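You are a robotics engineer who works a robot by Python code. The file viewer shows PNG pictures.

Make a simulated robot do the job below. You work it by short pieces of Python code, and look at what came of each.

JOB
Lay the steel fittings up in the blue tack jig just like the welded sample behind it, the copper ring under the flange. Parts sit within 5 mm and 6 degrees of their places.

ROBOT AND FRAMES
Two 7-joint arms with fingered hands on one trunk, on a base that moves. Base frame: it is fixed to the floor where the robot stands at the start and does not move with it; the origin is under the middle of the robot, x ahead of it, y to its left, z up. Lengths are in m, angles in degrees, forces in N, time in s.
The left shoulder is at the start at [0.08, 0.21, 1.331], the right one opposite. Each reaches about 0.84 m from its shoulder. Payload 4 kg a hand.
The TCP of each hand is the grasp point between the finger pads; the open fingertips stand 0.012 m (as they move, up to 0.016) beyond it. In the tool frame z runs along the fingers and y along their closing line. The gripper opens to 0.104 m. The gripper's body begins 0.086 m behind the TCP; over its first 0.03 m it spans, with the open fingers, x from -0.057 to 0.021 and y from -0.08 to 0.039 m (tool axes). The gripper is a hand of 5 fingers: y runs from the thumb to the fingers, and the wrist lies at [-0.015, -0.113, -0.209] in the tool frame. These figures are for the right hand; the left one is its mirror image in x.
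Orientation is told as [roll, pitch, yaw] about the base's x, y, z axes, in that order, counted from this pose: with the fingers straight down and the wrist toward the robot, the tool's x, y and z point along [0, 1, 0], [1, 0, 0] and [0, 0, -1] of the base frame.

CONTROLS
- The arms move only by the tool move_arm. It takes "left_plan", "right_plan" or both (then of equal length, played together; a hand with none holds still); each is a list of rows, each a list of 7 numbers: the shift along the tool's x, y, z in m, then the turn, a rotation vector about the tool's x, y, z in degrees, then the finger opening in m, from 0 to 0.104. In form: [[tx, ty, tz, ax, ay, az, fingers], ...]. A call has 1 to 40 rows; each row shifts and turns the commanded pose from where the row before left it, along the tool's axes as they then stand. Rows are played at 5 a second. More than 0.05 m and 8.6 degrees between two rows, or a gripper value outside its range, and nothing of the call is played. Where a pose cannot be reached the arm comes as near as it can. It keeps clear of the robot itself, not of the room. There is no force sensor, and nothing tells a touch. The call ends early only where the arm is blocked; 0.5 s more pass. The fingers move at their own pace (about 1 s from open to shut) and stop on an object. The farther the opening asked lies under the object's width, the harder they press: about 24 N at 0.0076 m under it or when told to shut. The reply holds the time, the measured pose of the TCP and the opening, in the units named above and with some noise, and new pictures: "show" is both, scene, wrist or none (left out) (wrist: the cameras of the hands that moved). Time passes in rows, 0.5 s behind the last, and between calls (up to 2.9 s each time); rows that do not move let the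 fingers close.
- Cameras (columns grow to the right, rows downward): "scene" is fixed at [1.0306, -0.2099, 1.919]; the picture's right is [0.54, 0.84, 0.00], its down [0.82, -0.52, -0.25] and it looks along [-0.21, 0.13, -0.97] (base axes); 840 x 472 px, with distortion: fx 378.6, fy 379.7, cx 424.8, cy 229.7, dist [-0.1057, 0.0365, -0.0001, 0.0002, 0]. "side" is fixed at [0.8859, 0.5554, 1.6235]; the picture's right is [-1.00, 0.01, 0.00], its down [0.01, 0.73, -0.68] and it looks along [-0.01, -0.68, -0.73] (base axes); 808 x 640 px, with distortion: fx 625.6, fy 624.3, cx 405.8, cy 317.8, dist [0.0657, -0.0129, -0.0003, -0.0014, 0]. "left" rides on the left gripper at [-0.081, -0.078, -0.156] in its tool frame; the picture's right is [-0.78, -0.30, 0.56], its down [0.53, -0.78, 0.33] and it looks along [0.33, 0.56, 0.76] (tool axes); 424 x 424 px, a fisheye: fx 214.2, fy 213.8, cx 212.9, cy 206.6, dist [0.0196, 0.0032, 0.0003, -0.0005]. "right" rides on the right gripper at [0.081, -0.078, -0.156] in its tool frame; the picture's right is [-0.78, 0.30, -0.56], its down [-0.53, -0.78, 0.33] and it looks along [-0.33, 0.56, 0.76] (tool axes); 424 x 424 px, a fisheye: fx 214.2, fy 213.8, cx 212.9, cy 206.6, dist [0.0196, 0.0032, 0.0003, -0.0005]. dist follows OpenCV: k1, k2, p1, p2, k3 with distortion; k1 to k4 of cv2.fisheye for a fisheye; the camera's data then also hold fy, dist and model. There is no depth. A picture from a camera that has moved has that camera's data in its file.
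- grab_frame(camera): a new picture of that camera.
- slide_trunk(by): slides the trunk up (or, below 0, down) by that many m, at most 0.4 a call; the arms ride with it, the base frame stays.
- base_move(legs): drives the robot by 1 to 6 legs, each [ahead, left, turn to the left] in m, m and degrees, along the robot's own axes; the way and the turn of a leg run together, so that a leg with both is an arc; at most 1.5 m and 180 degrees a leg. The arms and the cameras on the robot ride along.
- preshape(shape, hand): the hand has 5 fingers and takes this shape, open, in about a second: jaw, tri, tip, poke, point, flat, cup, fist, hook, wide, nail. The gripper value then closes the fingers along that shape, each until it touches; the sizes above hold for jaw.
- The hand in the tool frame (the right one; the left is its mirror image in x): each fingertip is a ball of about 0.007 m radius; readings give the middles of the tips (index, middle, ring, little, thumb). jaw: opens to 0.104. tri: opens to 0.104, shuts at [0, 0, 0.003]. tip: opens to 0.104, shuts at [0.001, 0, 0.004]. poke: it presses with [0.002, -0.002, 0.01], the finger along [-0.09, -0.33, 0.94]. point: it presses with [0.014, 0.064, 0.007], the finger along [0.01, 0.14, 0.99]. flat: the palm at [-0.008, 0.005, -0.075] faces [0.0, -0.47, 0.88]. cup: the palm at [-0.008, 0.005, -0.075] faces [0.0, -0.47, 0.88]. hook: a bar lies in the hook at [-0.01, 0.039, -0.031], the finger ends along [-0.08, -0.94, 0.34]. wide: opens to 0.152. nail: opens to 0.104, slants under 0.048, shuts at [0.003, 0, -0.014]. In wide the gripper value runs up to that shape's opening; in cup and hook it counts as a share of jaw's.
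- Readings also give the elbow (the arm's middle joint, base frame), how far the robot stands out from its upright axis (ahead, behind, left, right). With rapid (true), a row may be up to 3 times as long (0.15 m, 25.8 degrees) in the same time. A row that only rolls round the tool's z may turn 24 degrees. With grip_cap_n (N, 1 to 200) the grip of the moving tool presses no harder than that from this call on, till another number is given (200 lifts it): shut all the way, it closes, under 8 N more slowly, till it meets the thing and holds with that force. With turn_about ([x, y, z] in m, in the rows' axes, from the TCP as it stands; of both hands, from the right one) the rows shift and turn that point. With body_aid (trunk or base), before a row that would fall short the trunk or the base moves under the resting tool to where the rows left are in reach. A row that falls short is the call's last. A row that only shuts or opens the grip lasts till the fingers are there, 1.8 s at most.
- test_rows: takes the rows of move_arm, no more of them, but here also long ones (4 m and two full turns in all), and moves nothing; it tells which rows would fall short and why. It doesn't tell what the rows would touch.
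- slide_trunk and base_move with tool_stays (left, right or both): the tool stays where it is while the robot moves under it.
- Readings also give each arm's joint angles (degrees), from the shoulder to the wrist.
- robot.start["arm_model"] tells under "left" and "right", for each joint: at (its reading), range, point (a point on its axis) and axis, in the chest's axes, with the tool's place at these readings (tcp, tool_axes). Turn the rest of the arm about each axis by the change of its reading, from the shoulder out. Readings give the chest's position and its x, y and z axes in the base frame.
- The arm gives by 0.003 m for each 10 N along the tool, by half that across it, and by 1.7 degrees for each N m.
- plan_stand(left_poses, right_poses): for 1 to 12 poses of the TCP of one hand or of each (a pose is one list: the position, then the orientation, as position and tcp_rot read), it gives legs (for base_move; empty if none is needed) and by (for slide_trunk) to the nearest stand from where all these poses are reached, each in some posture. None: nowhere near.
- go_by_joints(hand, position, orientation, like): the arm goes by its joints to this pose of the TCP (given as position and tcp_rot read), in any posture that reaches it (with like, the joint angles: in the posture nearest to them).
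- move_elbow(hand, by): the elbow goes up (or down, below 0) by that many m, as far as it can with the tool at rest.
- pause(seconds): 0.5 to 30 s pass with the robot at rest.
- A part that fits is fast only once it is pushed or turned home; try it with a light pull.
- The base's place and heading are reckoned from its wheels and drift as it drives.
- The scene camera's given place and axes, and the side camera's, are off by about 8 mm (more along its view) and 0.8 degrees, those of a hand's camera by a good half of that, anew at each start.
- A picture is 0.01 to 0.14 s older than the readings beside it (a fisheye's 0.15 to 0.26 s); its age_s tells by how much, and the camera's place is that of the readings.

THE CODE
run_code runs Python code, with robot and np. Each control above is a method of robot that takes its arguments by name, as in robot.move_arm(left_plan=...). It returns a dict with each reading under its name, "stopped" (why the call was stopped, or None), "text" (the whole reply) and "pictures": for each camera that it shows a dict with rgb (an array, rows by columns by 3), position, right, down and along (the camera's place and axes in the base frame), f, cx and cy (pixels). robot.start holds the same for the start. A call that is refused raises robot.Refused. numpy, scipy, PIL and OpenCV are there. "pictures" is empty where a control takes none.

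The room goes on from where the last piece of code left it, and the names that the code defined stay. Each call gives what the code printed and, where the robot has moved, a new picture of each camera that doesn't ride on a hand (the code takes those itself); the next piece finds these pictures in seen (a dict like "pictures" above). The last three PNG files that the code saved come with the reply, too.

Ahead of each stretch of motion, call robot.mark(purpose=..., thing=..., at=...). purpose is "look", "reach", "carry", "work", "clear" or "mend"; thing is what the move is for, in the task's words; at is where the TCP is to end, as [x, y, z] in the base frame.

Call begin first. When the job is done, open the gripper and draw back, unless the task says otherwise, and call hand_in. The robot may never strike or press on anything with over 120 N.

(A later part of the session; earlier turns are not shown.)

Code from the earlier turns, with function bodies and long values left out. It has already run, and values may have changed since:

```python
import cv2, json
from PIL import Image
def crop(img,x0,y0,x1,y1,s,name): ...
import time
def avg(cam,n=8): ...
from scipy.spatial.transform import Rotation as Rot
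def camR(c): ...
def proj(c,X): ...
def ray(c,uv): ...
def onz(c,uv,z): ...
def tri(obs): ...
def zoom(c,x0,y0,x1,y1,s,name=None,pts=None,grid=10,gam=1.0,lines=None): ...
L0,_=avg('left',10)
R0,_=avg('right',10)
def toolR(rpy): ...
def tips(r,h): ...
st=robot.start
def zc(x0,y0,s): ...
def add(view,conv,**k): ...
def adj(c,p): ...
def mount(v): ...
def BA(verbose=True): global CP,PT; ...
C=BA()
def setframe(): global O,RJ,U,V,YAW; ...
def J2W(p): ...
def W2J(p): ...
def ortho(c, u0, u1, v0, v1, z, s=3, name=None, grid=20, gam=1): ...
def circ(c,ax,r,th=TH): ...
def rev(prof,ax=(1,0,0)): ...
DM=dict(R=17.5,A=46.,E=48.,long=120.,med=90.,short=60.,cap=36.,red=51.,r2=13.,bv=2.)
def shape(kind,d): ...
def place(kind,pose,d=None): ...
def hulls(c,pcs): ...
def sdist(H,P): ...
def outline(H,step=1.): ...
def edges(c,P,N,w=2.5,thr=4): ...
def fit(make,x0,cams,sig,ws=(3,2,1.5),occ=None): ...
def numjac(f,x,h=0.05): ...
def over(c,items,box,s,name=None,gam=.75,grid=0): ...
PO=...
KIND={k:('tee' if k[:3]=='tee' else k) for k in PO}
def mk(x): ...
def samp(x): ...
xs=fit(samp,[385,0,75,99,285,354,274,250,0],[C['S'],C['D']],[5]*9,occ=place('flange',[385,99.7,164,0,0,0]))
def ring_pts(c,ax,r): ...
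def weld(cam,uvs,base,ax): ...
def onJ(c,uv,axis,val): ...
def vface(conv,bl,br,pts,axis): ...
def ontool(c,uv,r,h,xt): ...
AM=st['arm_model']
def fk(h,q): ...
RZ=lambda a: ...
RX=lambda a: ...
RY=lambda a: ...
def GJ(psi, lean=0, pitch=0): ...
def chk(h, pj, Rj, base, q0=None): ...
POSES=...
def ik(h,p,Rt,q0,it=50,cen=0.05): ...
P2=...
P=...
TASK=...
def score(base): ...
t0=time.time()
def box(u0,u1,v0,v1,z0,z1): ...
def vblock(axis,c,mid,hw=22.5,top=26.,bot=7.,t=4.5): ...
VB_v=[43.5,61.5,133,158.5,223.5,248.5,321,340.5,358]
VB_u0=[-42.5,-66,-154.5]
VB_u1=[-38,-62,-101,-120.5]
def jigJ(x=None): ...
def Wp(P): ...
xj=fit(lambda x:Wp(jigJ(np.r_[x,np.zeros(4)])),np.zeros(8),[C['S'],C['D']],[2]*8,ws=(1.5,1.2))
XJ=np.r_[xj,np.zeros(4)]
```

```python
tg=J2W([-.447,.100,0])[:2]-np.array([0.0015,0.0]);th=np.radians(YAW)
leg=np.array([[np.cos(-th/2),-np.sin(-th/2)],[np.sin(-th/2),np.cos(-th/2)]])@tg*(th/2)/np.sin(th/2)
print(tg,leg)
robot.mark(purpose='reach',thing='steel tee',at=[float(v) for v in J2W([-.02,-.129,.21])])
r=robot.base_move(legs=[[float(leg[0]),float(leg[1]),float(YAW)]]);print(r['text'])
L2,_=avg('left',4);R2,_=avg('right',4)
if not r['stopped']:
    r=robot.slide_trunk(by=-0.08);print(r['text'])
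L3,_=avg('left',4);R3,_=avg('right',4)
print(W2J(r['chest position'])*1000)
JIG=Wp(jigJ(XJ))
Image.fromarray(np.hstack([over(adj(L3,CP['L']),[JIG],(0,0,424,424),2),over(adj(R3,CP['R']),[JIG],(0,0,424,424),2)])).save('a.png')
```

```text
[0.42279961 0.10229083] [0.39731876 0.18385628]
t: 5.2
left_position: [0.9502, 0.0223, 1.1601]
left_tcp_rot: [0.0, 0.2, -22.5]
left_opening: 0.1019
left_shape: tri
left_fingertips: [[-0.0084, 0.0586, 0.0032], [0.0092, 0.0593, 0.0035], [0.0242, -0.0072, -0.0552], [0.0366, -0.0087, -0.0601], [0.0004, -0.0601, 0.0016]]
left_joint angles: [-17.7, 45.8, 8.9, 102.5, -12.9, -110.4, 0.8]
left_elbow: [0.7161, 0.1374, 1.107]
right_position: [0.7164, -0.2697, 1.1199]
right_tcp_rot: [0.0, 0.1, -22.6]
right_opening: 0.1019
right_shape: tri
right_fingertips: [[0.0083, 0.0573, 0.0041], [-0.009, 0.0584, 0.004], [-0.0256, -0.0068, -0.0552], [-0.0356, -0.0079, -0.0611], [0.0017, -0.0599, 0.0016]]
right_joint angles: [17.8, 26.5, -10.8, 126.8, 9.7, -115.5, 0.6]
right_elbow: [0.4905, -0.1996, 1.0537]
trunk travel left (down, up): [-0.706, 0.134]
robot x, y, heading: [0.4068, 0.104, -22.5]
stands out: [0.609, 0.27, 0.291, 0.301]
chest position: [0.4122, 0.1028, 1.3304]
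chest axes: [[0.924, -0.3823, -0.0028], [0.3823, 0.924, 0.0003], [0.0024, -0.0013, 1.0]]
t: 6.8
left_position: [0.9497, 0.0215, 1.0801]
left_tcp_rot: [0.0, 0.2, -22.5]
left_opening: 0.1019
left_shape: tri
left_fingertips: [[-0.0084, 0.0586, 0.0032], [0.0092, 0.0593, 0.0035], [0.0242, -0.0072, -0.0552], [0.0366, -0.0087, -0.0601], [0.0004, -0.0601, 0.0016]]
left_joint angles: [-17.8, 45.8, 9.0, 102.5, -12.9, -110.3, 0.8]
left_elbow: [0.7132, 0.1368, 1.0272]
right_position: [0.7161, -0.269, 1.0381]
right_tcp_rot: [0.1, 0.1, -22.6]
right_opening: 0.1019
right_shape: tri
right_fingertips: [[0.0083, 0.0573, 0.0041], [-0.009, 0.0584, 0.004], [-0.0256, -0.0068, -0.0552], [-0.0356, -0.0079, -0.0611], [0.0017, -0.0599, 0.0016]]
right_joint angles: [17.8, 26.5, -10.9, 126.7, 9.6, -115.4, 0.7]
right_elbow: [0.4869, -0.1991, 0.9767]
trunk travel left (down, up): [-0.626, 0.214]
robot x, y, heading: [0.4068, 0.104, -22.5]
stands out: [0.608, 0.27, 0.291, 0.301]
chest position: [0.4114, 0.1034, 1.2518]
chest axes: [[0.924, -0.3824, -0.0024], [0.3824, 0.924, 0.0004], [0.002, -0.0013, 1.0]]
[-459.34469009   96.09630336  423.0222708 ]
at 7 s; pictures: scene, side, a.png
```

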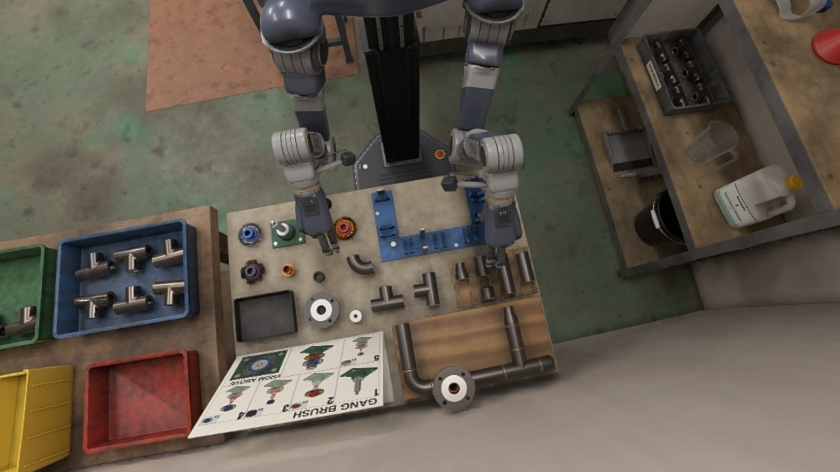

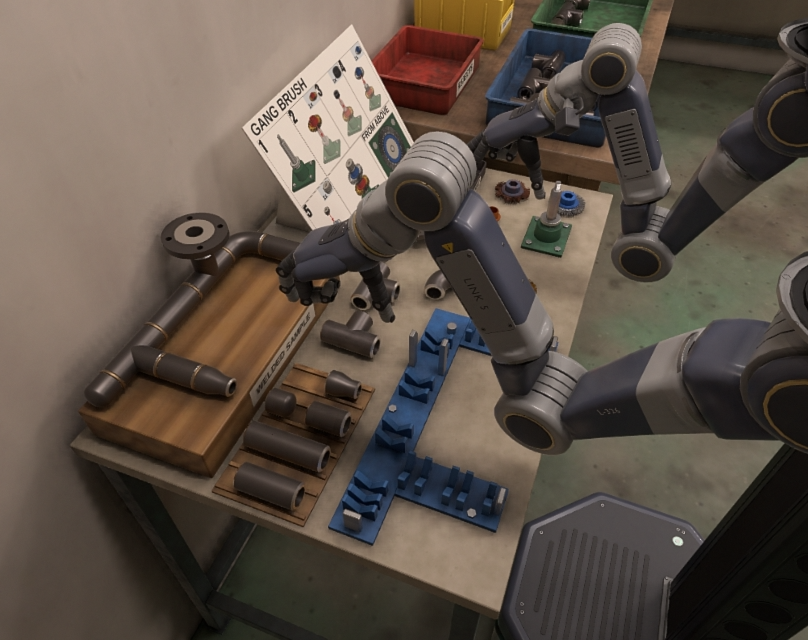

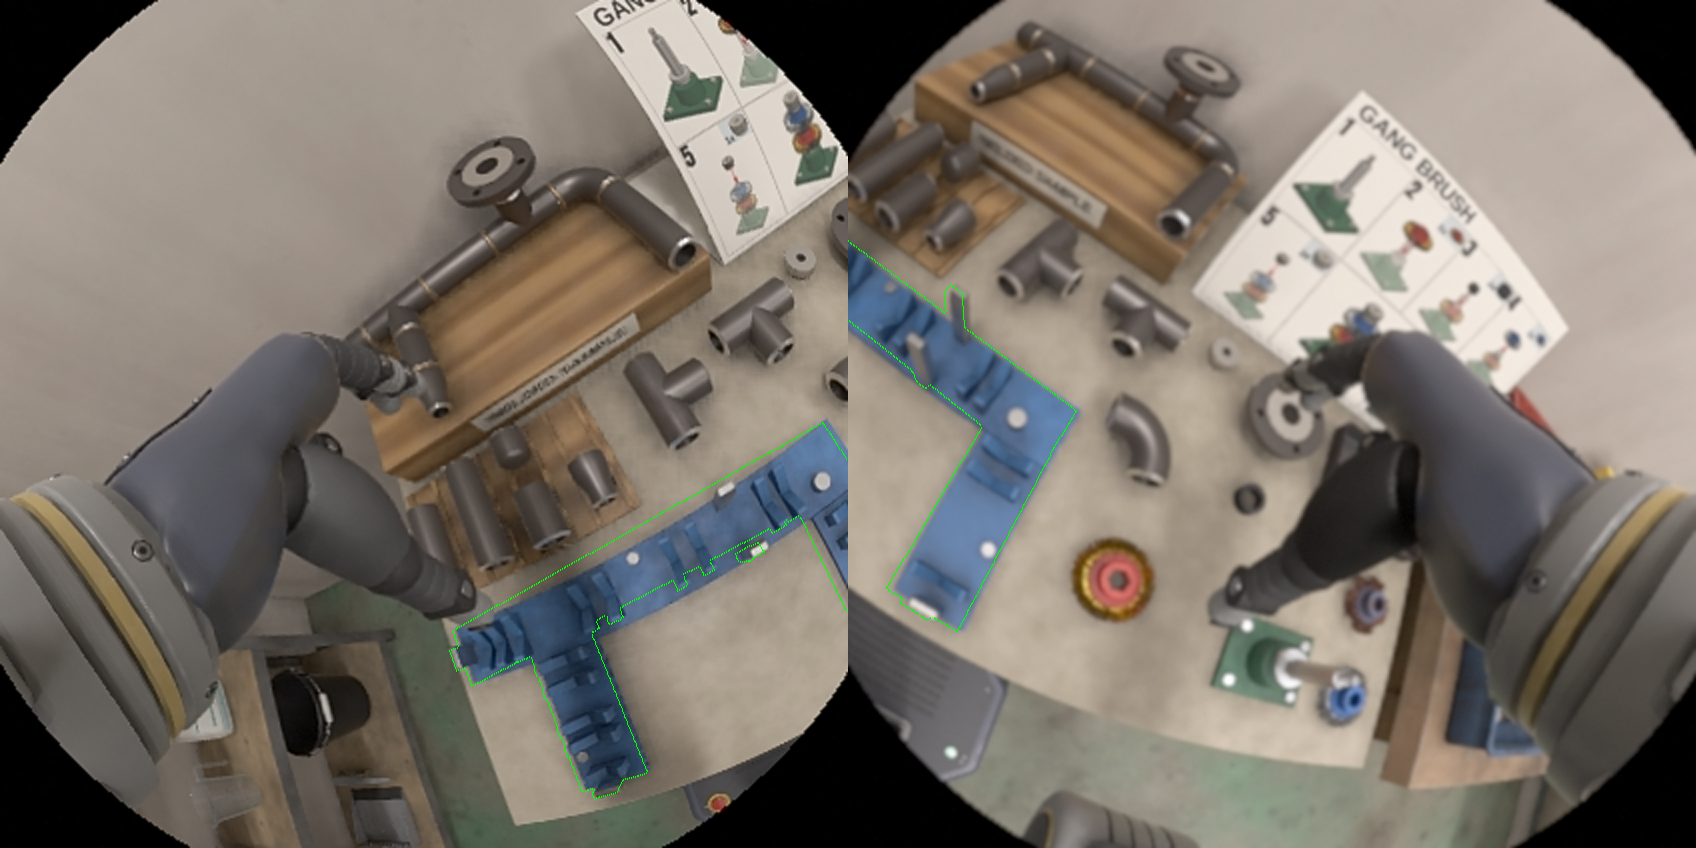

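```python
def flat(c,X): 
    d=X-c['position'];return d[:,:2]/np.maximum(-d[:,2:],1e-3)*300
def sil(c,pcs,step=1.,occ=None):
    H=[];H3=[]
    for p in pcs:
        q=flat(c,p);i=cv2.convexHull(q.astype(np.float32),returnPoints=False)[:,0];H.append(q[i]);H3.append(p[i])
    Xs=[];Ns=[];Ks=[]
    for k,h in enumerate(H3):
        hh=np.vstack([h,h[:1]]);s=np.r_[0,np.cumsum(np.linalg.norm(np.diff(proj(c,hh),axis=0),axis=1))]
        if s[-1]<3*step: continue
        t=np.arange(0,s[-1],step);X=np.stack([np.interp(t,s,hh[:,j]) for j in range(3)],1)
        p=proj(c,X);e=np.roll(p,-1,0)-np.roll(p,1,0);n=np.c_[e[:,1],-e[:,0]];n/=np.linalg.norm(n,axis=1)[:,None]+1e-9
        if np.sum(p[:,0]*np.roll(p[:,1],-1)-p[:,1]*np.roll(p[:,0],-1))<0:n=-n
        Xs.append(X);Ns.append(n)
    X=np.vstack(Xs);N=np.vstack(Ns);p=proj(c,X)
    h_,w_=c['rgb'].shape[:2];k=(p[:,0]>4)&(p[:,0]<w_-5)&(p[:,1]>4)&(p[:,1]<h_-5)
    if c['model']=='fisheye':k&=np.hypot(p[:,0]-c['cx'],p[:,1]-c['cy'])<238
    X,N,p=X[k],N[k],p[k]
    if len(X)==0: return X,N
    q=flat(c,c['position']+ray(c,p+.6*N));k=~inside(H,q)
    if occ:
        Ho=[cv2.convexHull(flat(c,o).astype(np.float32))[:,0] for o in occ]
        k&=~inside(Ho,flat(c,c['position']+ray(c,p+1.5*N)))&~inside(Ho,flat(c,c['position']+ray(c,p-1.5*N)))
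    if c.get('mask') is not None: k&=c['mask'][p[:,1].round().astype(int),p[:,0].round().astype(int)]==0
    return X[k],N[k]
def inside(H,P):
    o=np.zeros(len(P),bool)
    for h in H:
        m=((P>=h.min(0))&(P<=h.max(0))).all(1)&~o
        if not m.any():continue
        e=np.roll(h,-1,0)-h;w=P[m][:,None]-h[None];cr=e[None,:,0]*w[...,1]-e[None,:,1]*w[...,0]
        o[m]=(cr>=0).all(1)|(cr<=0).all(1)
    return o
def edges2(c,X,N,w,thr=5,blue=False):
    P=proj(c,X);im=c['rgb'].astype(np.float32)
    if blue: im=(im[...,2]-im[...,0])[...,None]*np.ones(3,np.float32)*.7
    t=np.arange(-w,w+.01,.125);q=P[:,None]+t[None,:,None]*N[:,None]
    smp=lambda q:cv2.remap(im,q[...,0].astype(np.float32),q[...,1].astype(np.float32),cv2.INTER_CUBIC)
    g=smp(q+.6*N[:,None])-smp(q-.6*N[:,None]);m=np.linalg.norm(g,axis=2)
    pk=np.zeros_like(m,bool);pk[:,1:-1]=(m[:,1:-1]>=m[:,:-2])&(m[:,1:-1]>=m[:,2:])
    i=(m*pk*np.exp(-(t/w/1.2)**2)).argmax(1);mm=(m*pk)[np.arange(len(P)),i];ok=mm>thr
    return X[ok],N[ok],(P+t[i][:,None]*N)[ok],np.clip(mm[ok]/40,.15,1)
def over(c,items,box,s,name=None,gam=.75,grid=0,pts=None):
    z=zoom(c,*box,s,None,grid=grid,gam=gam,pts=pts)
    for pcs in items:
        X,N=sil(c,pcs,3/s if s>3 else 1)
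        if len(X)==0: continue
        for p in proj(c,X):
            u=int(round((p[0]-box[0]+.5)*s-.5));v=int(round((p[1]-box[1]+.5)*s-.5))
            if 0<=u<z.shape[1]-1 and 0<=v<z.shape[0]-1: z[v:v+2,u:u+1]=(0,255,0)
    if name: Image.fromarray(z).save(name)
    return z
def handcaps(h,tp):
    # capsules (a,b,r) in the tool frame, mm
    m=np.array([1 if h=='right' else -1,1,1]);t=np.array(tp)*1000*m;caps=[]
    for i,mcp in((0,(12,32,-77)),(1,(-8,35,-77))):
        y=t[i][1];dip=t[i]+[0,2+(59-y)*.1,-14];pip=np.array([t[i][0],min(64,y*.55+28)-(8 if i==0 else 0),-36])
        caps+=[(t[i],dip,8),(dip,pip,9),(pip,np.array(mcp),11)]
    y=t[4][1];ip=t[4]+[0,5-(59+y)*.15,-18];mc=np.array([0,-43+(59+y)*.3,-47])
    caps+=[(t[4],ip,9),(ip,mc,11),(mc,np.array([0,-33,-81]),17)]
    caps+=[(np.array(a),np.array(b),r) for a,b,r in[((-26,27,-72),(-28,26,-29),10),((-28,26,-29),(-27,-13,-23),8.5),((-44,17,-76),(-44,18,-40),10),((-44,18,-40),(-40,-12,-32),8.5),((5,28,-85),(-5,-50,-130),22),((-38,15,-85),(-25,-50,-130),22),((-15,-55,-135),(-15,-113,-209),42),((81,-78,-156),(81,-85,-166),22)]]
    return [(a*m,b*m,r) for a,b,r in caps]
def handmask(h,r,c):
    M=np.zeros(c['rgb'].shape[:2],np.uint8);R=toolR(r[h+'_tcp_rot']);p=np.array(r[h+'_position'])
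    for a,b,rad in handcaps(h,r[h+'_fingertips'])[:-1]:
        for t in np.linspace(0,1,8):
            X=p+R@(a+(b-a)*t)/1000;d=X-c['position'];L=np.linalg.norm(d)
            q=proj(c,circ(X,d,min((rad+3)/1000,L*.9)));cv2.fillConvexPoly(M,cv2.convexHull(q.astype(np.int32)),1)
    return M
# calibration state: x = [tx,ty,yaw (new), tx,ty,yaw (old), tz, rx, ry, scale, L6, R6]
CEN=J2W([0,.1,0]);XC=np.r_[np.zeros(10),CP['L'],CP['R']]
SIG=np.r_[.01,.01,.02,.003,.003,.005,.004,.003,.003,.005,[.003,.003,.004]+[np.radians(.4)]*3,[.003,.003,.004]+[np.radians(.4)]*3]
def Tof(x,old=False):
    a=x[3:6] if old else x[:3];return Rot.from_rotvec([x[7],x[8],a[2]]).as_matrix(),np.array([a[0],a[1],x[6]]),1+x[9]
def toW(p,x=None,old=False):
    R,t,s=Tof(XC if x is None else x,old);return ((np.array(p)-CEN-t)@R)/s+CEN
def toO(p,x=None):
    R,t,s=Tof(XC if x is None else x);return (np.array(p)-CEN)*s@R.T+CEN+t
def hcam(v,x=None,dv=0):
    x=XC if x is None else x;c=adj(v,(x[10:16] if v['h']=='left' else x[16:22])+dv);R,t,s=Tof(x,v.get('old',False))
    c['position']=toW(c['position'],x,v.get('old',False));c['right'],c['down'],c['along']=camR(c)@R;return c
def scene_items(ex=()): return {k:place(KIND[k],np.array(PO[k],float)) for k in PO if k not in ex}
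HV=[]
def addview(v,h,r,old=False,ex=()):
    v['h']=h;v['old']=old;v['mask']=handmask(h,r,v);v['items']=scene_items(ex);v['held']=[];v['r']={k:r[k] for k in r if k!='pictures'};HV.append(v);return v
def getedges(v,w):
    c=hcam(v);its=v['items'];allp=[p for k in its for p in its[k]]+v['held'];E=[]
    X,N=sil(c,JIG,1.5,occ=allp)
    if len(X):E.append(edges2(c,X,N,w,8))
    for k in its:
        X,N=sil(c,its[k],1.5,occ=[p for j in its if j!=k for p in its[j]]+v['held'])
        if len(X):e=edges2(c,X,N,w,8);E.append(e[:3]+(e[3]*.5,))
    v['E']=[np.concatenate([e[i] for e in E]) for i in range(4)]
TIPOBS=[]
def calib(ws=(2,),new=None):
    global XC
    for w in ws:
        for v in HV:
            if new is None or any(v is n for n in new): getedges(v,w)
        sv=np.array([.0004]*3+[np.radians(.08)]*3);n=len(HV)
        def rv(v,x,dv):
            X,N,e,wt=v['E'];return ((proj(hcam(v,x,dv),X)-e)*N).sum(1)*wt/.5
        x=XC.copy();DV=np.array([v.get('dv',np.zeros(6)) for v in HV])
        for it in range(6):
            A=np.diag(np.r_[1/SIG,np.tile(1/sv,n)]**2);b=A@np.r_[x,DV.ravel()]
            for i,v in enumerate(HV):
                r0=rv(v,x,DV[i]);W=1/(1+r0**2)/6
                Jx=np.array([(rv(v,x+1e-5*np.eye(22)[j],DV[i])-r0)/1e-5 for j in range(22)]).T
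                Jv=Jx[:,10:16] if v['h']=='left' else Jx[:,16:22];Jf=np.c_[Jx,Jv];ix=np.r_[np.arange(22),22+6*i+np.arange(6)]
                A[np.ix_(ix,ix)]+=Jf.T@(Jf*W[:,None]);b[ix]+=Jf.T@(W*r0)
            for f in TIPOBS:
                r0=f(x);Jx=np.array([(f(x+1e-5*np.eye(22)[j])-r0)/1e-5 for j in range(22)]).T;A[:22,:22]+=Jx.T@Jx;b[:22]+=Jx.T@r0
            dx=-np.linalg.solve(A,b);x+=dx[:22];DV+=dx[22:].reshape(-1,6)
        XC=x
        for v,dv in zip(HV,DV):v['dv']=dv
    sd=np.sqrt(np.diag(np.linalg.inv(A)))[:22]
    print('T',(XC[[0,1,6]]*1000).round(2),'+-',(sd[[0,1,6]]*1000).round(2),'yaw,rx,ry',np.degrees(XC[[2,7,8]]).round(2),'scale',XC[9].round(4),sd[9].round(4))
    print('L',(XC[10:13]*1000).round(1),np.degrees(XC[13:16]).round(2),'R',(XC[16:19]*1000).round(1),np.degrees(XC[19:22]).round(2))
    print('med res',[round(float(np.median(np.abs(rv(v,XC,v['dv'])*.5/v['E'][3]))),2) for v in HV],'dv',[round(float(np.linalg.norm(v['dv']/sv)),1) for v in HV])
PO['flange']=[141.3,-215.5,30.5,0,0,0]
r3=r;r2=dict(r);r2.update(left_position=[0.9502,0.0223,1.1601],right_position=[0.7164,-0.2697,1.1199])
addview(L0,'left',st,True);addview(R0,'right',st,True);addview(L2,'left',r2);addview(R2,'right',r2);addview(L3,'left',r3);addview(R3,'right',r3)
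t0=time.time();calib((4,3,2,1.5));print(time.time()-t0)
for v,n in((L3,'a.png'),(R3,'b.png')):
    c=hcam(v,dv=v['dv']);c['rgb']=(c['rgb']*(1-.3*c['mask'][...,None])).astype(np.uint8)
    over(c,[JIG]+list(v['items'].values()),(0,0,424,424),3.3,n)
```

```text
T [ 1.   -6.41 -1.42] +- [1.94 1.93 2.4 ] yaw,rx,ry [-0.07  0.07 -0.07] scale -0.0019 0.0036
L [ 1.  -0.  -0.1] [0.32 0.23 0.06] R [-0.5 -0.8 -3.2] [ 0.51 -0.37 -0.1 ]
med res [0.21, 0.21, 0.18, 0.21, 0.19, 0.27] dv [0.1, 0.2, 0.9, 0.5, 0.8, 0.8]
4.215204954147339
at 7 s; pictures: a.png, b.png
```

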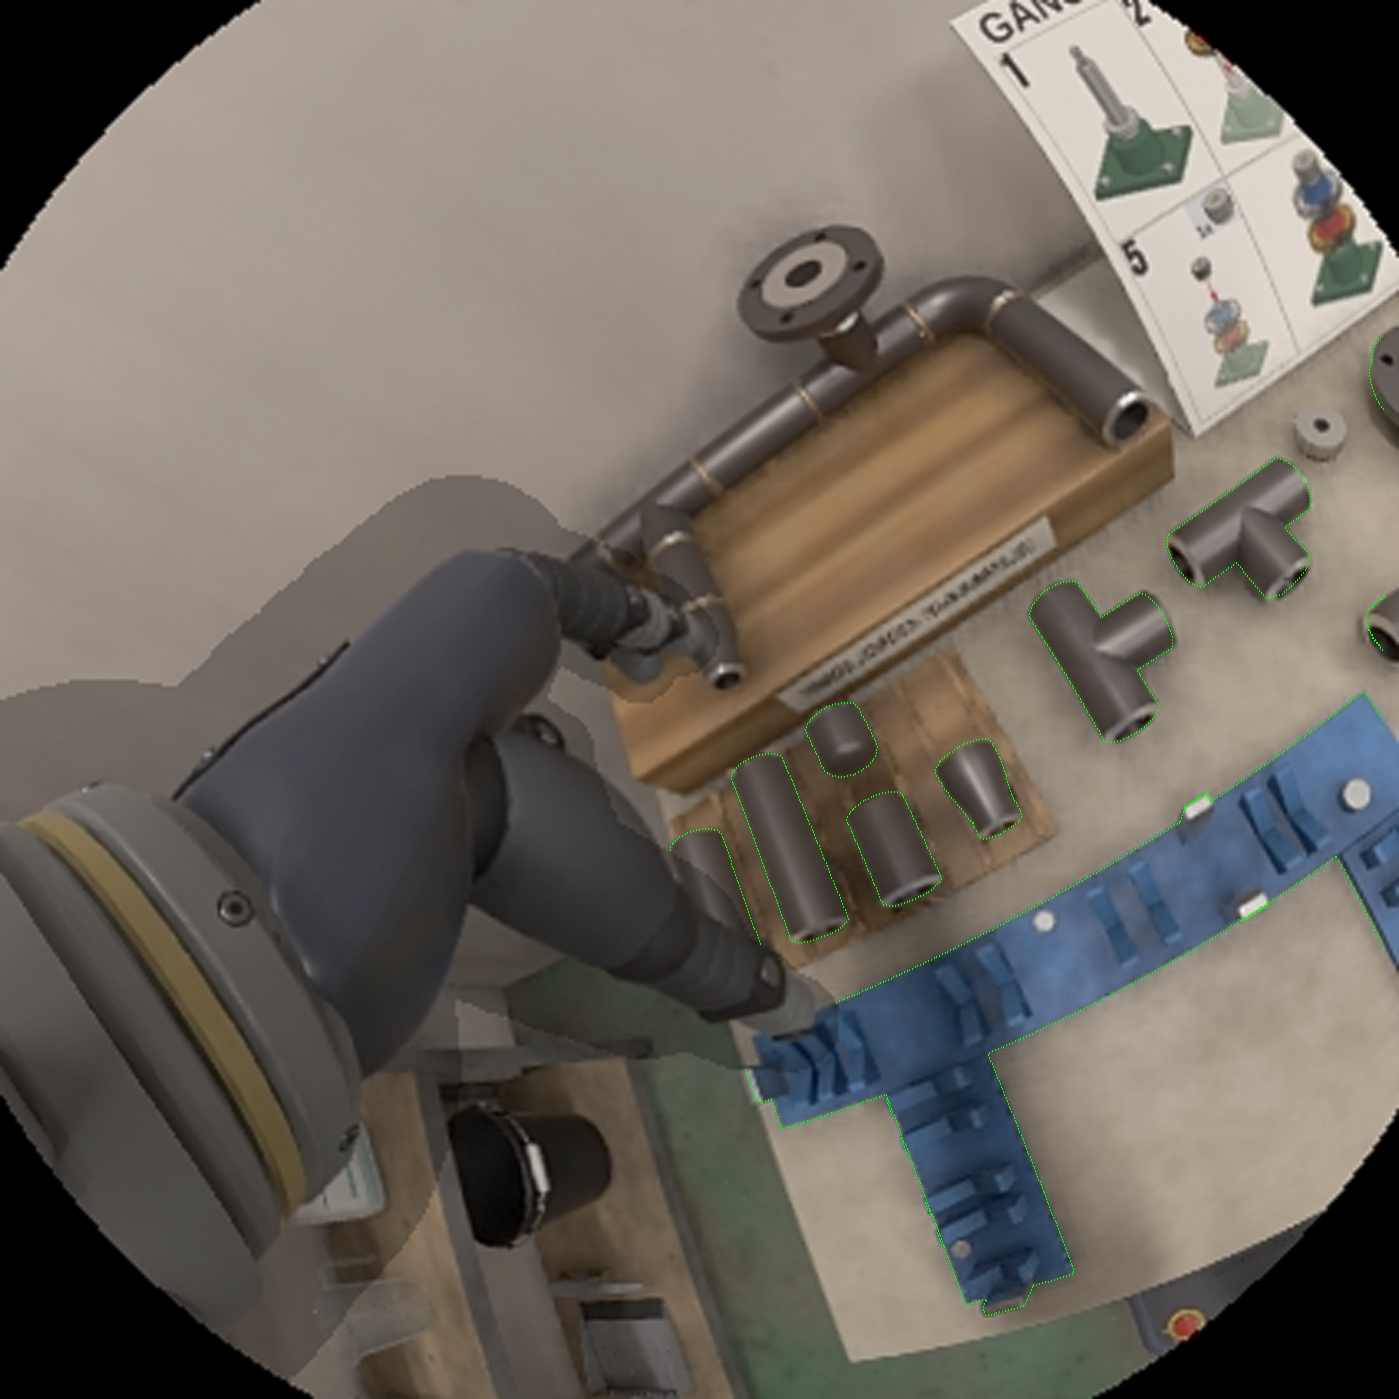

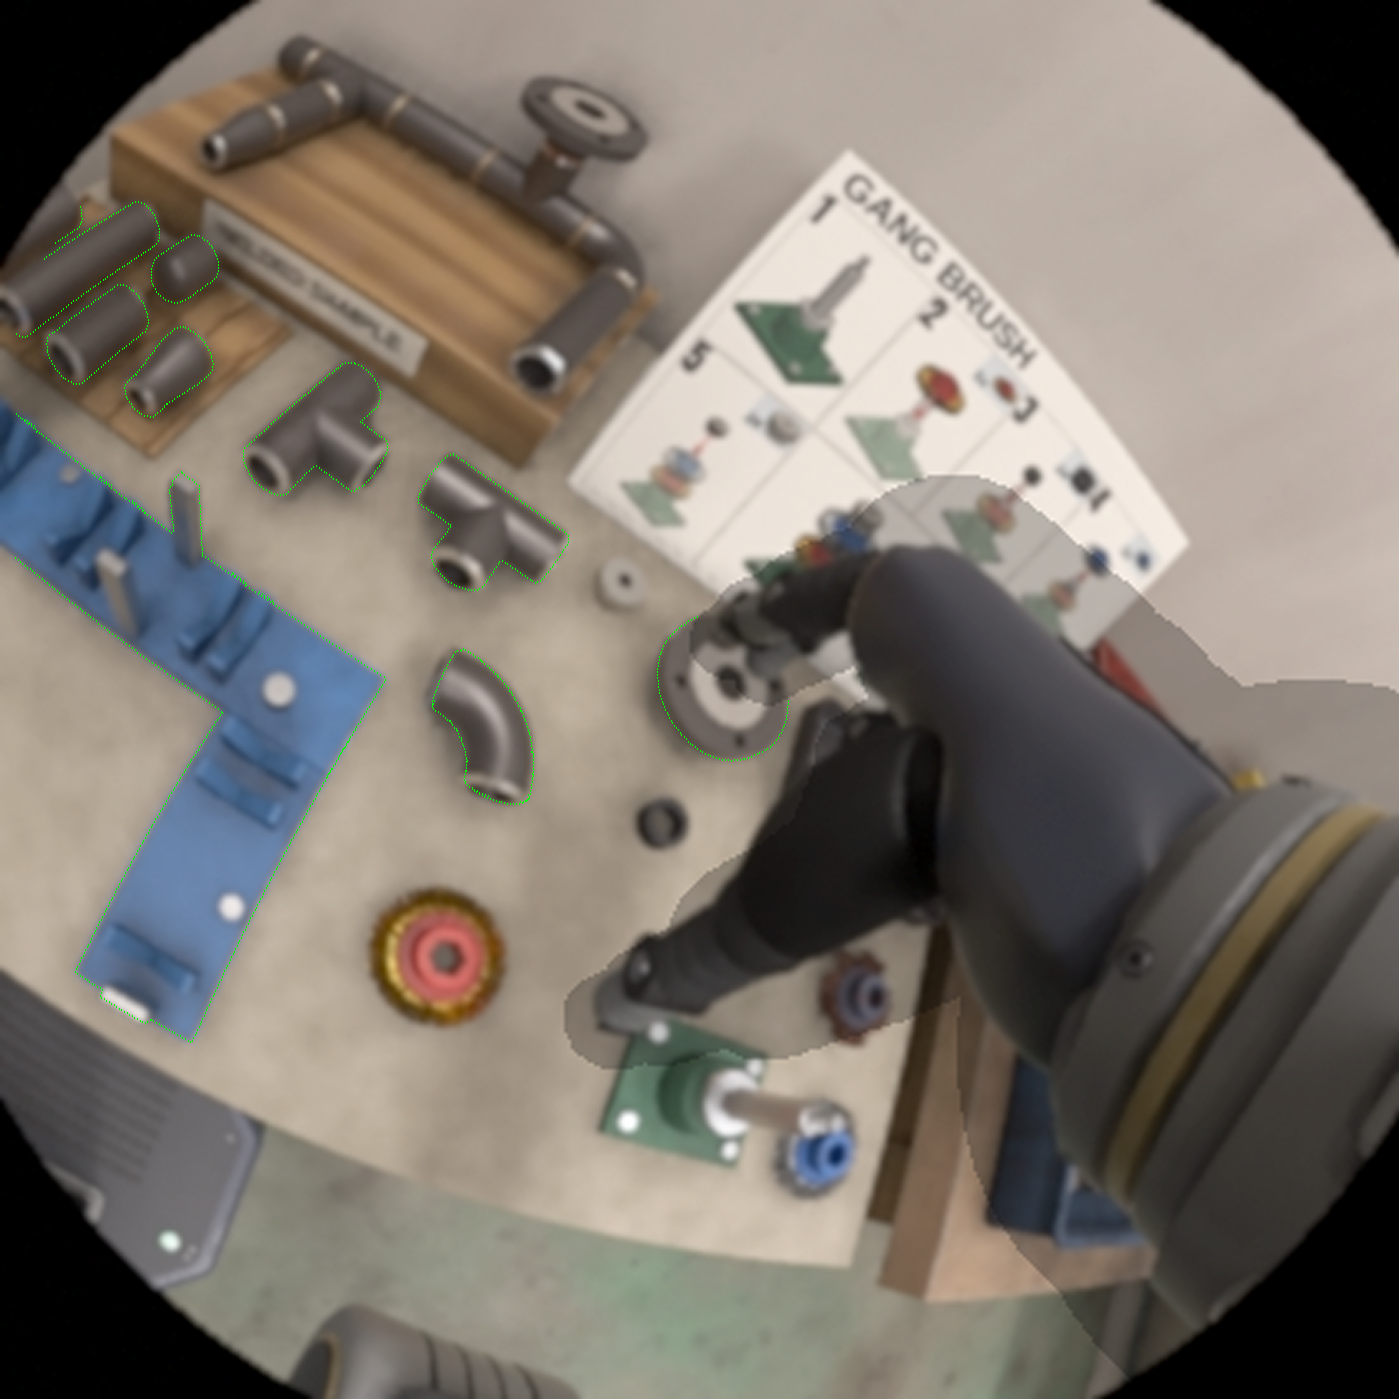

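```python
def fixed(n=4):
    a,_=avg('scene',n);b,_=avg('side',n);return adj(a,CP['S']),adj(b,CP['D'])
S,D=fixed(6)
def ball(c,X,r=.007): return [circ(X,X-c['position'],r)]
def tipview(r,hs,cams,name,half=22,s=8):
    rows=[]
    for c,hh in cams:
        row=[]
        for h in hh:
            T=toW(tips(r,h))
            for idx in([0,1],[4]):
                p=proj(c,T[idx]).mean(0).round().astype(int)
                p=np.clip(p,half,np.array(c['rgb'].shape[1::-1])-half);cc_=dict(c);cc_['mask']=None
                row.append(over(cc_,[ball(c,T[i]) for i in idx],(p[0]-half,p[1]-half,p[0]+half,p[1]+half),s,gam=.6))
        rows.append(np.hstack(row))
    if name:
        w=max(x.shape[1] for x in rows);Image.fromarray(np.vstack([np.pad(x,((0,0),(0,w-x.shape[1]),(0,0))) for x in rows])).save(name)
tipview(r,None,[(D,['left','right']),(S,['left','right'])],'a.png')
tipview(r,None,[(hcam(L3),['left']),(hcam(R3),['right'])],'b.png',half=30,s=8)
```

```text
at 7 s; pictures: a.png, b.png
```

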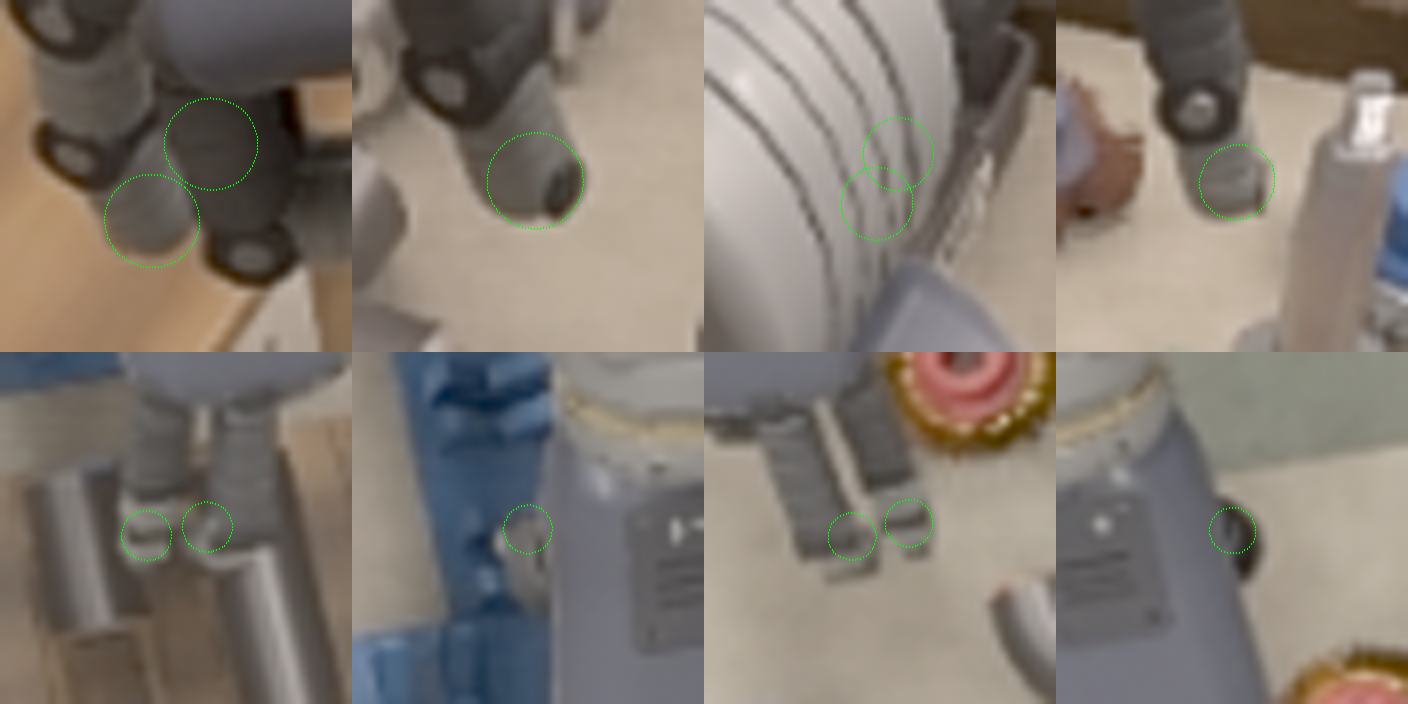

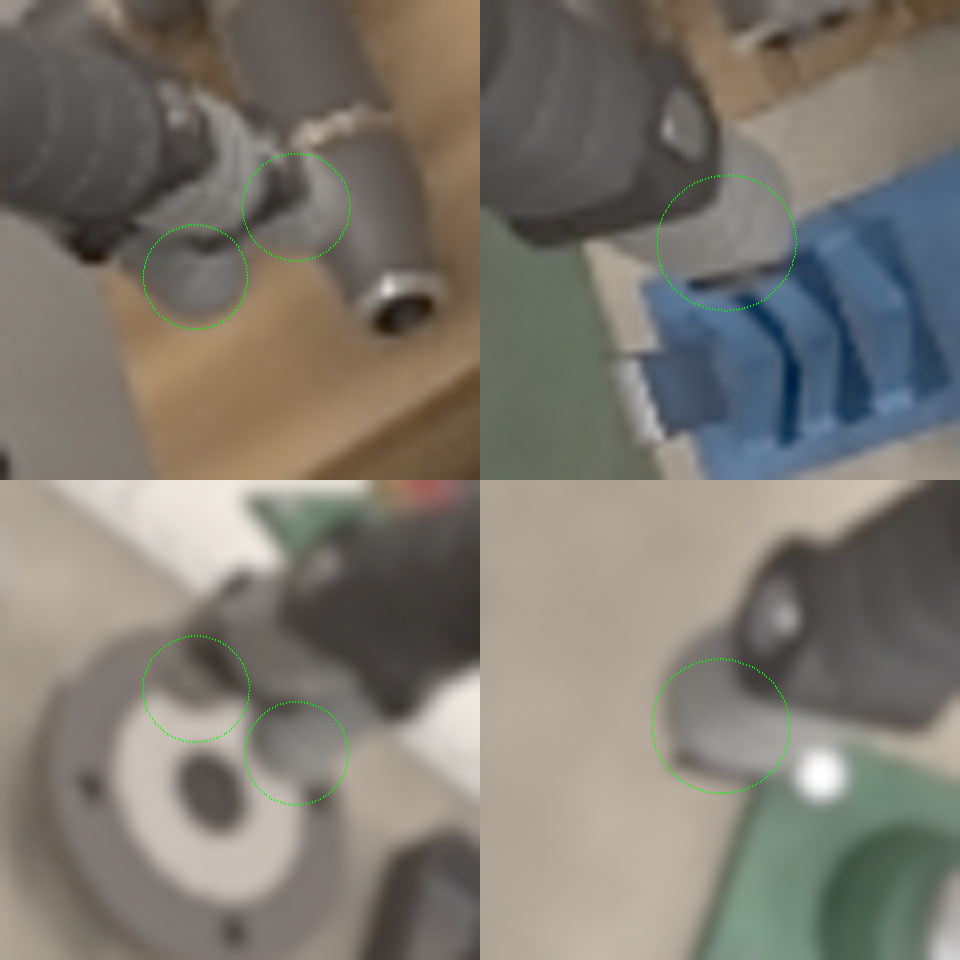

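```python
from scipy.spatial import cKDTree, ConvexHull
from scipy.spatial.transform import Slerp
def avg(cam,n=4):
    ps=[robot.grab_frame(camera=cam)['pictures'][cam] for i in range(n)]
    q=dict(ps[-1]);q['rgb']=np.clip(np.mean([p['rgb'] for p in ps],0)+.5,0,255).astype(np.uint8)
    q['position']=np.mean([p['position'] for p in ps],0);q['sd']=np.std([p['position'] for p in ps],0)
    R=Rot.from_matrix([camR(p) for p in ps]).mean().as_matrix();q['right'],q['down'],q['along']=R
    return q,None
print(avg('left',5)[0]['sd'])
RS=r
def RT(): return Tof(XC)[0]
def poseJ(h,r=None):
    r=r or RS;return W2J(toW(r[h+'_position']))*1000,RJ.T@RT().T@toolR(r[h+'_tcp_rot'])
def JO(p): return toO(J2W(np.array(p,float)/1000))
CR={h:toolR(RS[h+'_tcp_rot']) for h in('left','right')};OP={h:.104 for h in CR}
def traj(h,wps,start=None,acc=450.):
    p0,R0=start[:2] if start else poseJ(h);P=[np.array(p0,float)];Rs=[R0];Os=[start[2] if start else OP[h]];Vs=[]
    for w in wps: P.append(np.array(w[0],float));Rs.append(w[1]);Os.append(w[2]);Vs.append(w[3])
    K=5.2 # mm per degree
    L=[max(np.linalg.norm(P[i+1]-P[i]),Rot.from_matrix(Rs[i+1]@Rs[i].T).magnitude()*57.3*K,.5) for i in range(len(wps))]
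    s=np.r_[0,np.cumsum(L)];t=np.linspace(0,s[-1],1500)
    Q=Slerp(s,Rot.from_matrix(Rs))(t).as_quat()
    for i in range(1,len(Q)):
        if Q[i]@Q[i-1]<0:Q[i]=-Q[i]
    Y=np.c_[np.stack([np.interp(t,s,np.array(P)[:,j]) for j in range(3)],1),Q,np.interp(t,s,Os)]
    f=lambda x:np.stack([np.interp(x,t,Y[:,j]) for j in range(8)],-1);Z=Y.copy()
    for i in range(1,len(wps)):   # round the corners
        b=min(L[i-1]*(.6 if i==1 else .5),L[i]*(.6 if i==len(wps)-1 else .5),wps[i-1][4] if len(wps[i-1])>4 else 60)
        if b<=0: continue
        m=np.abs(t-s[i])<b;a=((t[m]-s[i]+b)/(2*b))[:,None];Z[m]=(1-a)**2*f(s[i]-b)+2*a*(1-a)*f(s[i])+a*a*f(s[i]+b)
    v=np.array(Vs,float)[np.clip(np.searchsorted(s,t)-1,0,len(Vs)-1)];ds=t[1];v[0]=v[-1]=min(15,min(Vs))
    for i in range(1,len(v)):v[i]=min(v[i],np.sqrt(v[i-1]**2+2*acc*ds))
    for i in range(len(v)-2,-1,-1):v[i]=min(v[i],np.sqrt(v[i+1]**2+2*acc*ds))
    T=np.r_[0,np.cumsum(ds*2/(v[1:]+v[:-1]))];n=max(1,int(np.ceil(T[-1]/.2)));tt=np.linspace(0,T[-1],n+1)
    Z=np.stack([np.interp(tt,T,Z[:,j]) for j in range(8)],1)
    return [(z[:3],Rot.from_quat(z[3:7]).as_matrix(),float(z[7])) for z in Z]
def rows_of(h,tr):
    Rc=CR[h].copy();M=RT()@RJ;rows=[]
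    for a,b in zip(tr[:-1],tr[1:]):
        dp=M@(b[0]-a[0])/1000*(1+XC[9]);dR=M@b[1]@a[1].T@M.T
        rows.append([float(x) for x in np.r_[Rc.T@dp,np.degrees(Rot.from_matrix(Rc.T@dR@Rc).as_rotvec()),round(b[2],4)]]);Rc=dR@Rc
    return rows,Rc
def surf(P,sp=2.5):
    H=ConvexHull(P,qhull_options='QJ');out=[]
    for s in H.simplices:
        a,b,c=P[s];ar=np.linalg.norm(np.cross(b-a,c-a))/2;n=int(ar/sp**2*1.5)+1;u=np.random.rand(n,2);m=u.sum(1)>1;u[m]=1-u[m];out.append(a+u[:,:1]*(b-a)+u[:,1:]*(c-a))
    return np.vstack(out+[P])
def cyl(u,v,r,z0,z1): return np.vstack([circ((u,v,z),(0,0,1),r) for z in(z0,z1)])
STAT={'jig':np.vstack([surf(p,1.5) for p in jigJ(XJ)]+[surf(cyl(-11,12,7.5,0,16))]),'board':surf(box(212,412,-25,385,-5,56.5),3),'rack':surf(box(66,204,158,400,-5,0),4),
 'sample':np.vstack([surf(W2J(p)*1000,4) for p in samp(xs)]),'poster':surf(np.array([[227,-57,0],[374,-56,264],[375,-474,260],[227,-474,0],[380,-57,0]]),5),
 'tray':surf(box(70,192,-465,-290,-5,25),3),'arbor':np.vstack([surf(cyl(-104,-296,24,0,42)),surf(cyl(-104,-296,11,0,130))]),
 'bits':np.vstack([surf(cyl(*a)) for a in[(173,-125,18,-5,15),(46,-211,16,-5,11),(-86,-125,36,-5,19),(-4,-410,36,-5,20),(-118,-411,36,-5,19)]])}
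STT={k:cKDTree(v) for k,v in STAT.items()};LOC={}
def loc(kind):
    if kind not in LOC: LOC[kind]=np.vstack([surf(p,2) for p in shape(kind,DM)])
    return LOC[kind]
def eR(pose): return Rot.from_euler('xyz',pose[3:6],degrees=True).as_matrix()
def handpts(h,op):
    m=1 if h=='right' else -1;y=op/2+.007;tp=[[m*.0085,y,.005],[-m*.009,y,.005],[0,0,0],[0,0,0],[0,-y,.003]]
    return capspts(handcaps(h,tp))
def capspts(caps):
    Pp=[];Rr=[];I=[]
    for i,(a,b,rad) in enumerate(caps):
        n=int(np.linalg.norm(b-a)/(rad*.4))+2;Pp.append(a+np.linspace(0,1,n)[:,None]*(b-a));Rr+=[rad]*n;I+=[i]*n
    return np.vstack(Pp),np.array(Rr,float),np.array(I)
CN=['idx1','idx2','idx3','mid1','mid2','mid3','th1','th2','th3','ring3','ring2','lit3','lit2','palm','palm2','wrist','cam','fore','upper']
def chest(r=None):
    r=r or RS;return W2J(toW(r['chest position']))*1000,RJ.T@RT().T@np.array(r['chest axes']).T
def armsim(h,tr,q0=None):
    cp,cR=chest();q=np.array(RS[h+'_joint angles']) if q0 is None else q0;out=[]
    for p,R,o in tr:
        q,e,m,P=ik(h,cR.T@(p-cp)/1000,cR.T@R,q,it=16);out.append((q,e,m,P@cR.T*1000+cp))
    return out
def body(h,pose,P):
    X,rad,I=handpts(h,pose[2]);X=X@pose[1].T+pose[0];Y,r2,I2=capspts([(P[5],P[3],48),(P[3],P[1],52)])
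    return np.vstack([X,Y]),np.r_[rad,r2],np.r_[I,I2+17]
def check(trs,held={},ex=(),lim=12,q0={}):
    trees=dict(STT);trees.update({k:cKDTree(loc(KIND[k])@eR(PO[k]).T+PO[k][:3]) for k in PO if k not in ex and k not in[v[0] for v in held.values()]})
    n=max(len(t) for t in trs.values());B={};fin={}
    for h in('left','right'):
        tr=trs.get(h) or [poseJ(h)+(OP[h],)];sim=armsim(h,tr,q0.get(h));B[h]=[body(h,a,b[3]) for a,b in zip(tr,sim)];fin[h]=sim[-1][0]
        if h not in trs: continue
        best={}
        for i,(X,rad,I) in enumerate(B[h]):
            for k,t in trees.items():
                d=t.query(X,distance_upper_bound=90)[0]-rad;j=d.argmin()
                if d[j]<best.get(k,(lim,))[0]:best[k]=(round(float(d[j]),1),CN[I[j]],i)
            d=X[:,2]-rad+5.3;j=d.argmin()
            if d[j]<best.get('table',(lim,))[0]:best['table']=(round(float(d[j]),1),CN[I[j]],i)
            if h in held:
                k,gp,gR=held[h];Y=(loc(KIND[k])[::3]@gR.T+gp)@tr[i][1].T+tr[i][0]
                for k2,t in trees.items():
                    d=t.query(Y,distance_upper_bound=lim)[0].min()
                    if d<best.get('held-'+k2,(lim,))[0]:best['held-'+k2]=(round(float(d),1),i)
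        print(h,len(tr)-1,'rows; ik err',round(max(s[1] for s in sim)*1000,1),'margin',round(min(s[2] for s in sim)),'q',sim[-1][0].round(),'elbow',sim[-1][3][3].round(),best)
    m=(1e9,)
    for i in range(n):
        a=B['left'][min(i,len(B['left'])-1)];b=B['right'][min(i,len(B['right'])-1)]
        d=np.linalg.norm(a[0][:,None]-b[0][None],axis=2)-a[1][:,None]-b[1][None];j=np.unravel_index(d.argmin(),d.shape)
        if d[j]<m[0]:m=(round(float(d[j])),CN[a[2][j[0]]],CN[b[2][j[1]]],i)
    print('arm-arm',m);return fin
def plans(trs):
    n=max(len(t) for t in trs.values())-1;kw={};Rc={}
    for h,t in trs.items():
        rows,Rc[h]=rows_of(h,t);rows+=[[0.]*6+[rows[-1][6]]]*(n-len(rows));kw[h+'_plan']=rows
    return kw,Rc
def test(trs): print(robot.test_rows(**plans(trs)[0])['text'])
def run(trs,**k):
    global RS
    kw,Rc=plans(trs);r=robot.move_arm(**kw,**k);RS=r
    for h in trs:
        CR[h]=Rc[h];OP[h]=kw[h+'_plan'][-1][6];p,R=poseJ(h)
        print(h,'at',p.round(1),'err',(p-trs[h][-1][0]).round(1),np.degrees(Rot.from_matrix(R@trs[h][-1][1].T).as_rotvec()).round(1),'open',r[h+'_opening'],'q',r[h+'_joint angles'])
    if r['stopped']:
        print('STOPPED',r['stopped'])
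        for h in trs:CR[h]=toolR(r[h+'_tcp_rot'])
    return r
def mark(pu,th,p): robot.mark(purpose=pu,thing=th,at=[round(float(x),4) for x in JO(p)])
print(chest()[0],poseJ('left')[0],poseJ('right')[0])
trs={'right':traj('right',[((139.7,-32,110),GJ(0),.082,200),((139.7,-32,55),GJ(0),.082,120)]),'left':traj('left',[((125,374,130),GJ(-90),.056,200)])}
q=check(trs);test(trs)
t2={'right':traj('right',[((139.7,-32,18),GJ(0),.082,100),((139.7,-32,130),GJ(0),.066,100),((-14,285,120),GJ(0),.066,200),((-14,285,39),GJ(0),.066,100)],start=trs['right'][-1]),'left':trs['left'][-1:]}
check(t2,q0=q,ex=['teeB'])
```

```text
[0. 0. 0.]
[-463.36031809  101.71055365  425.55169941] [ 66.14608595 232.35697472 252.98982724] [ -38.50819188 -126.25050958  211.53292071]
left 14 rows; ik err 0.0 margin 6 q [  27.   66.  -29.   34.   63. -102.  -95.] elbow [-152.  440.  287.] {}
right 10 rows; ik err 0.0 margin 1 q [ 11.  34. -31.  76.   5. -70.  20.] elbow [-240. -148.  167.] {}
arm-arm (177, 'cam', 'cam', 3)
every row is in reach
left fingertips at the last pose, as now bent (base frame): [[1.029, 0.08, 0.956], [1.044, 0.073, 0.955], [1.084, 0.128, 1.014], [1.095, 0.125, 1.02], [1.082, 0.186, 0.957]]
right fingertips at the last pose, as now bent (base frame): [[0.972, -0.264, 0.88], [0.967, -0.28, 0.879], [0.9, -0.27, 0.938], [0.895, -0.28, 0.944], [0.86, -0.227, 0.881]]
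left 0 rows; ik err 0.0 margin 15 q [  28.   67.  -34.   34.   69. -100.  -94.] elbow [-155.  449.  292.] {}
right 22 rows; ik err 0.0 margin 20 q [-37.  41. -34.  63. -12. -83.  67.] elbow [-233.   -5.  188.] {'jig': (11.5, 'th1', 22)}
arm-arm (31, 'fore', 'cam', 19)
at 7 s; pictures: scene, side
```

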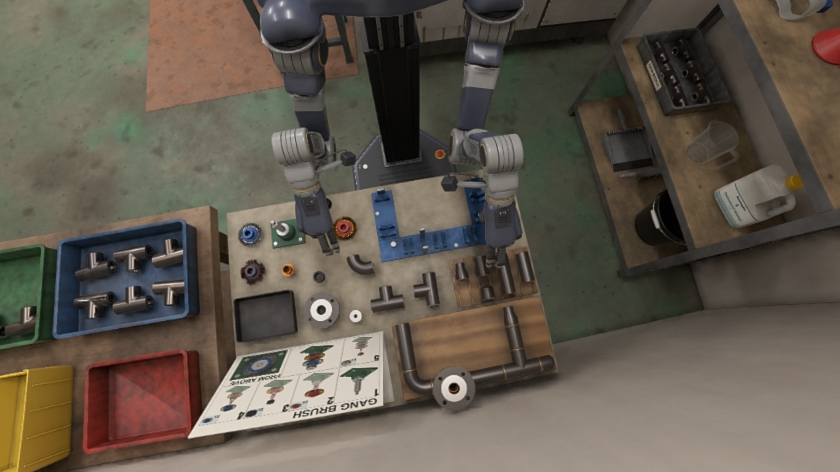

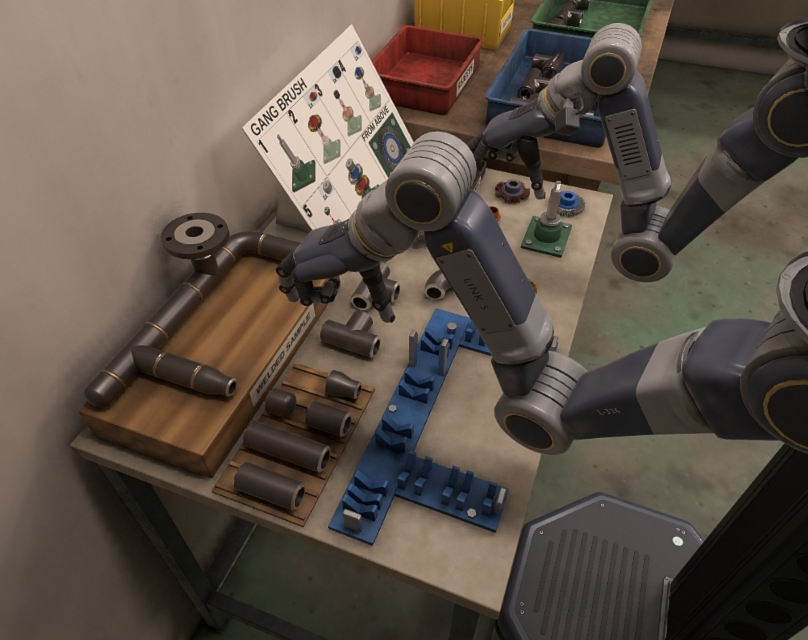

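```python
trs={'right':traj('right',[((139.7,-32,110),GJ(0),.082,200),((139.7,-32,55),GJ(0),.082,120)]),'left':traj('left',[((120,390,150),GJ(-90),.056,200)])}
mark('reach','steel tee',(139.7,-32,55))
r=run(trs);print(r['text'])
def look(hs,ex=(),n=4,cal=True):
    out=[]
    for h in hs:
        robot.grab_frame(camera=h);v,_=avg(h,n);addview(v,h,RS,ex=ex);out.append(v)
    if cal: calib((3,2,1.5),new=out)
    return out
def hshow(v,name=None,box=(0,0,424,424),s=3,extra=[]): 
    return over(hcam(v,dv=v.get('dv',0)),[JIG]+list(v['items'].values())+extra,box,s,name)
vl,vr=look(['left','right'])
hshow(vl,'a.png');hshow(vr,'b.png');print(poseJ('right')[0],poseJ('left')[0])
```

```text
right at [140.2 -33.1  56.3] err [ 0.5 -1.1  1.3] [-0.1  0.1 -0.1] open 0.0817 q [3.0, 31.0, -17.2, 77.8, 0.0, -71.5, 14.6]
left at [120.  393.  151.4] err [-0.   3.   1.4] [-0.4 -0.2  0.2] open 0.0561 q [18.1, 64.8, 7.3, 37.9, 30.7, -113.2, -100.9]
t: 10.6
left_position: [1.0609, 0.1491, 0.979]
left_tcp_rot: [0.2, -0.3, -112.3]
left_opening: 0.0561
left_shape: tri
left_fingertips: [[-0.007, 0.0349, 0.0031], [0.0083, 0.0354, 0.004], [0.0242, -0.0072, -0.0552], [0.0369, -0.0081, -0.0613], [-0.0009, -0.0355, 0.0021]]
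left_joint angles: [18.1, 64.8, 7.3, 37.9, 30.7, -113.2, -100.9]
left_elbow: [0.8245, 0.2436, 1.1054]
right_position: [0.9167, -0.2513, 0.8834]
right_tcp_rot: [0.0, 0.1, -22.6]
right_opening: 0.0817
right_shape: tri
right_fingertips: [[0.0076, 0.0477, 0.0035], [-0.0092, 0.0482, 0.0036], [-0.0256, -0.0068, -0.0552], [-0.0356, -0.0084, -0.0623], [-0.0004, -0.0493, 0.0029]]
right_joint angles: [3.0, 31.0, -17.2, 77.8, 0.0, -71.5, 14.6]
right_elbow: [0.5258, -0.1841, 0.9858]
left joints allow a turn about the tool's z of: [30.0, -230.0]
right joints allow a turn about the tool's z of: [110.0, -110.0]
trunk travel left (down, up): [-0.626, 0.214]
robot x, y, heading: [0.4068, 0.104, -22.5]
stands out: [0.678, 0.27, 0.458, 0.279]
chest position: [0.4121, 0.1028, 1.2508]
chest axes: [[0.924, -0.3824, -0.0032], [0.3824, 0.924, -0.0005], [0.0031, -0.0007, 1.0]]
T [ 0.78 -4.98 -1.42] +- [0.78 0.87 2.16] yaw,rx,ry [ 0.02  0.06 -0.03] scale -0.0016 0.002
L [ 0.2  0.8 -0.4] [0.4  0.27 0.11] R [-1.8 -1.2 -3.9] [ 0.48 -0.39 -0.03]
med res [0.21, 0.23, 0.18, 0.21, 0.18, 0.25, 0.23, 0.43] dv [0.3, 0.4, 1.0, 0.6, 0.8, 0.7, 0.5, 0.5]
[140.7008877  -34.5204983   56.29283981] [121.10807654 391.41338123 151.53097832]
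at 11 s; pictures: scene, side, a.png, b.png
```

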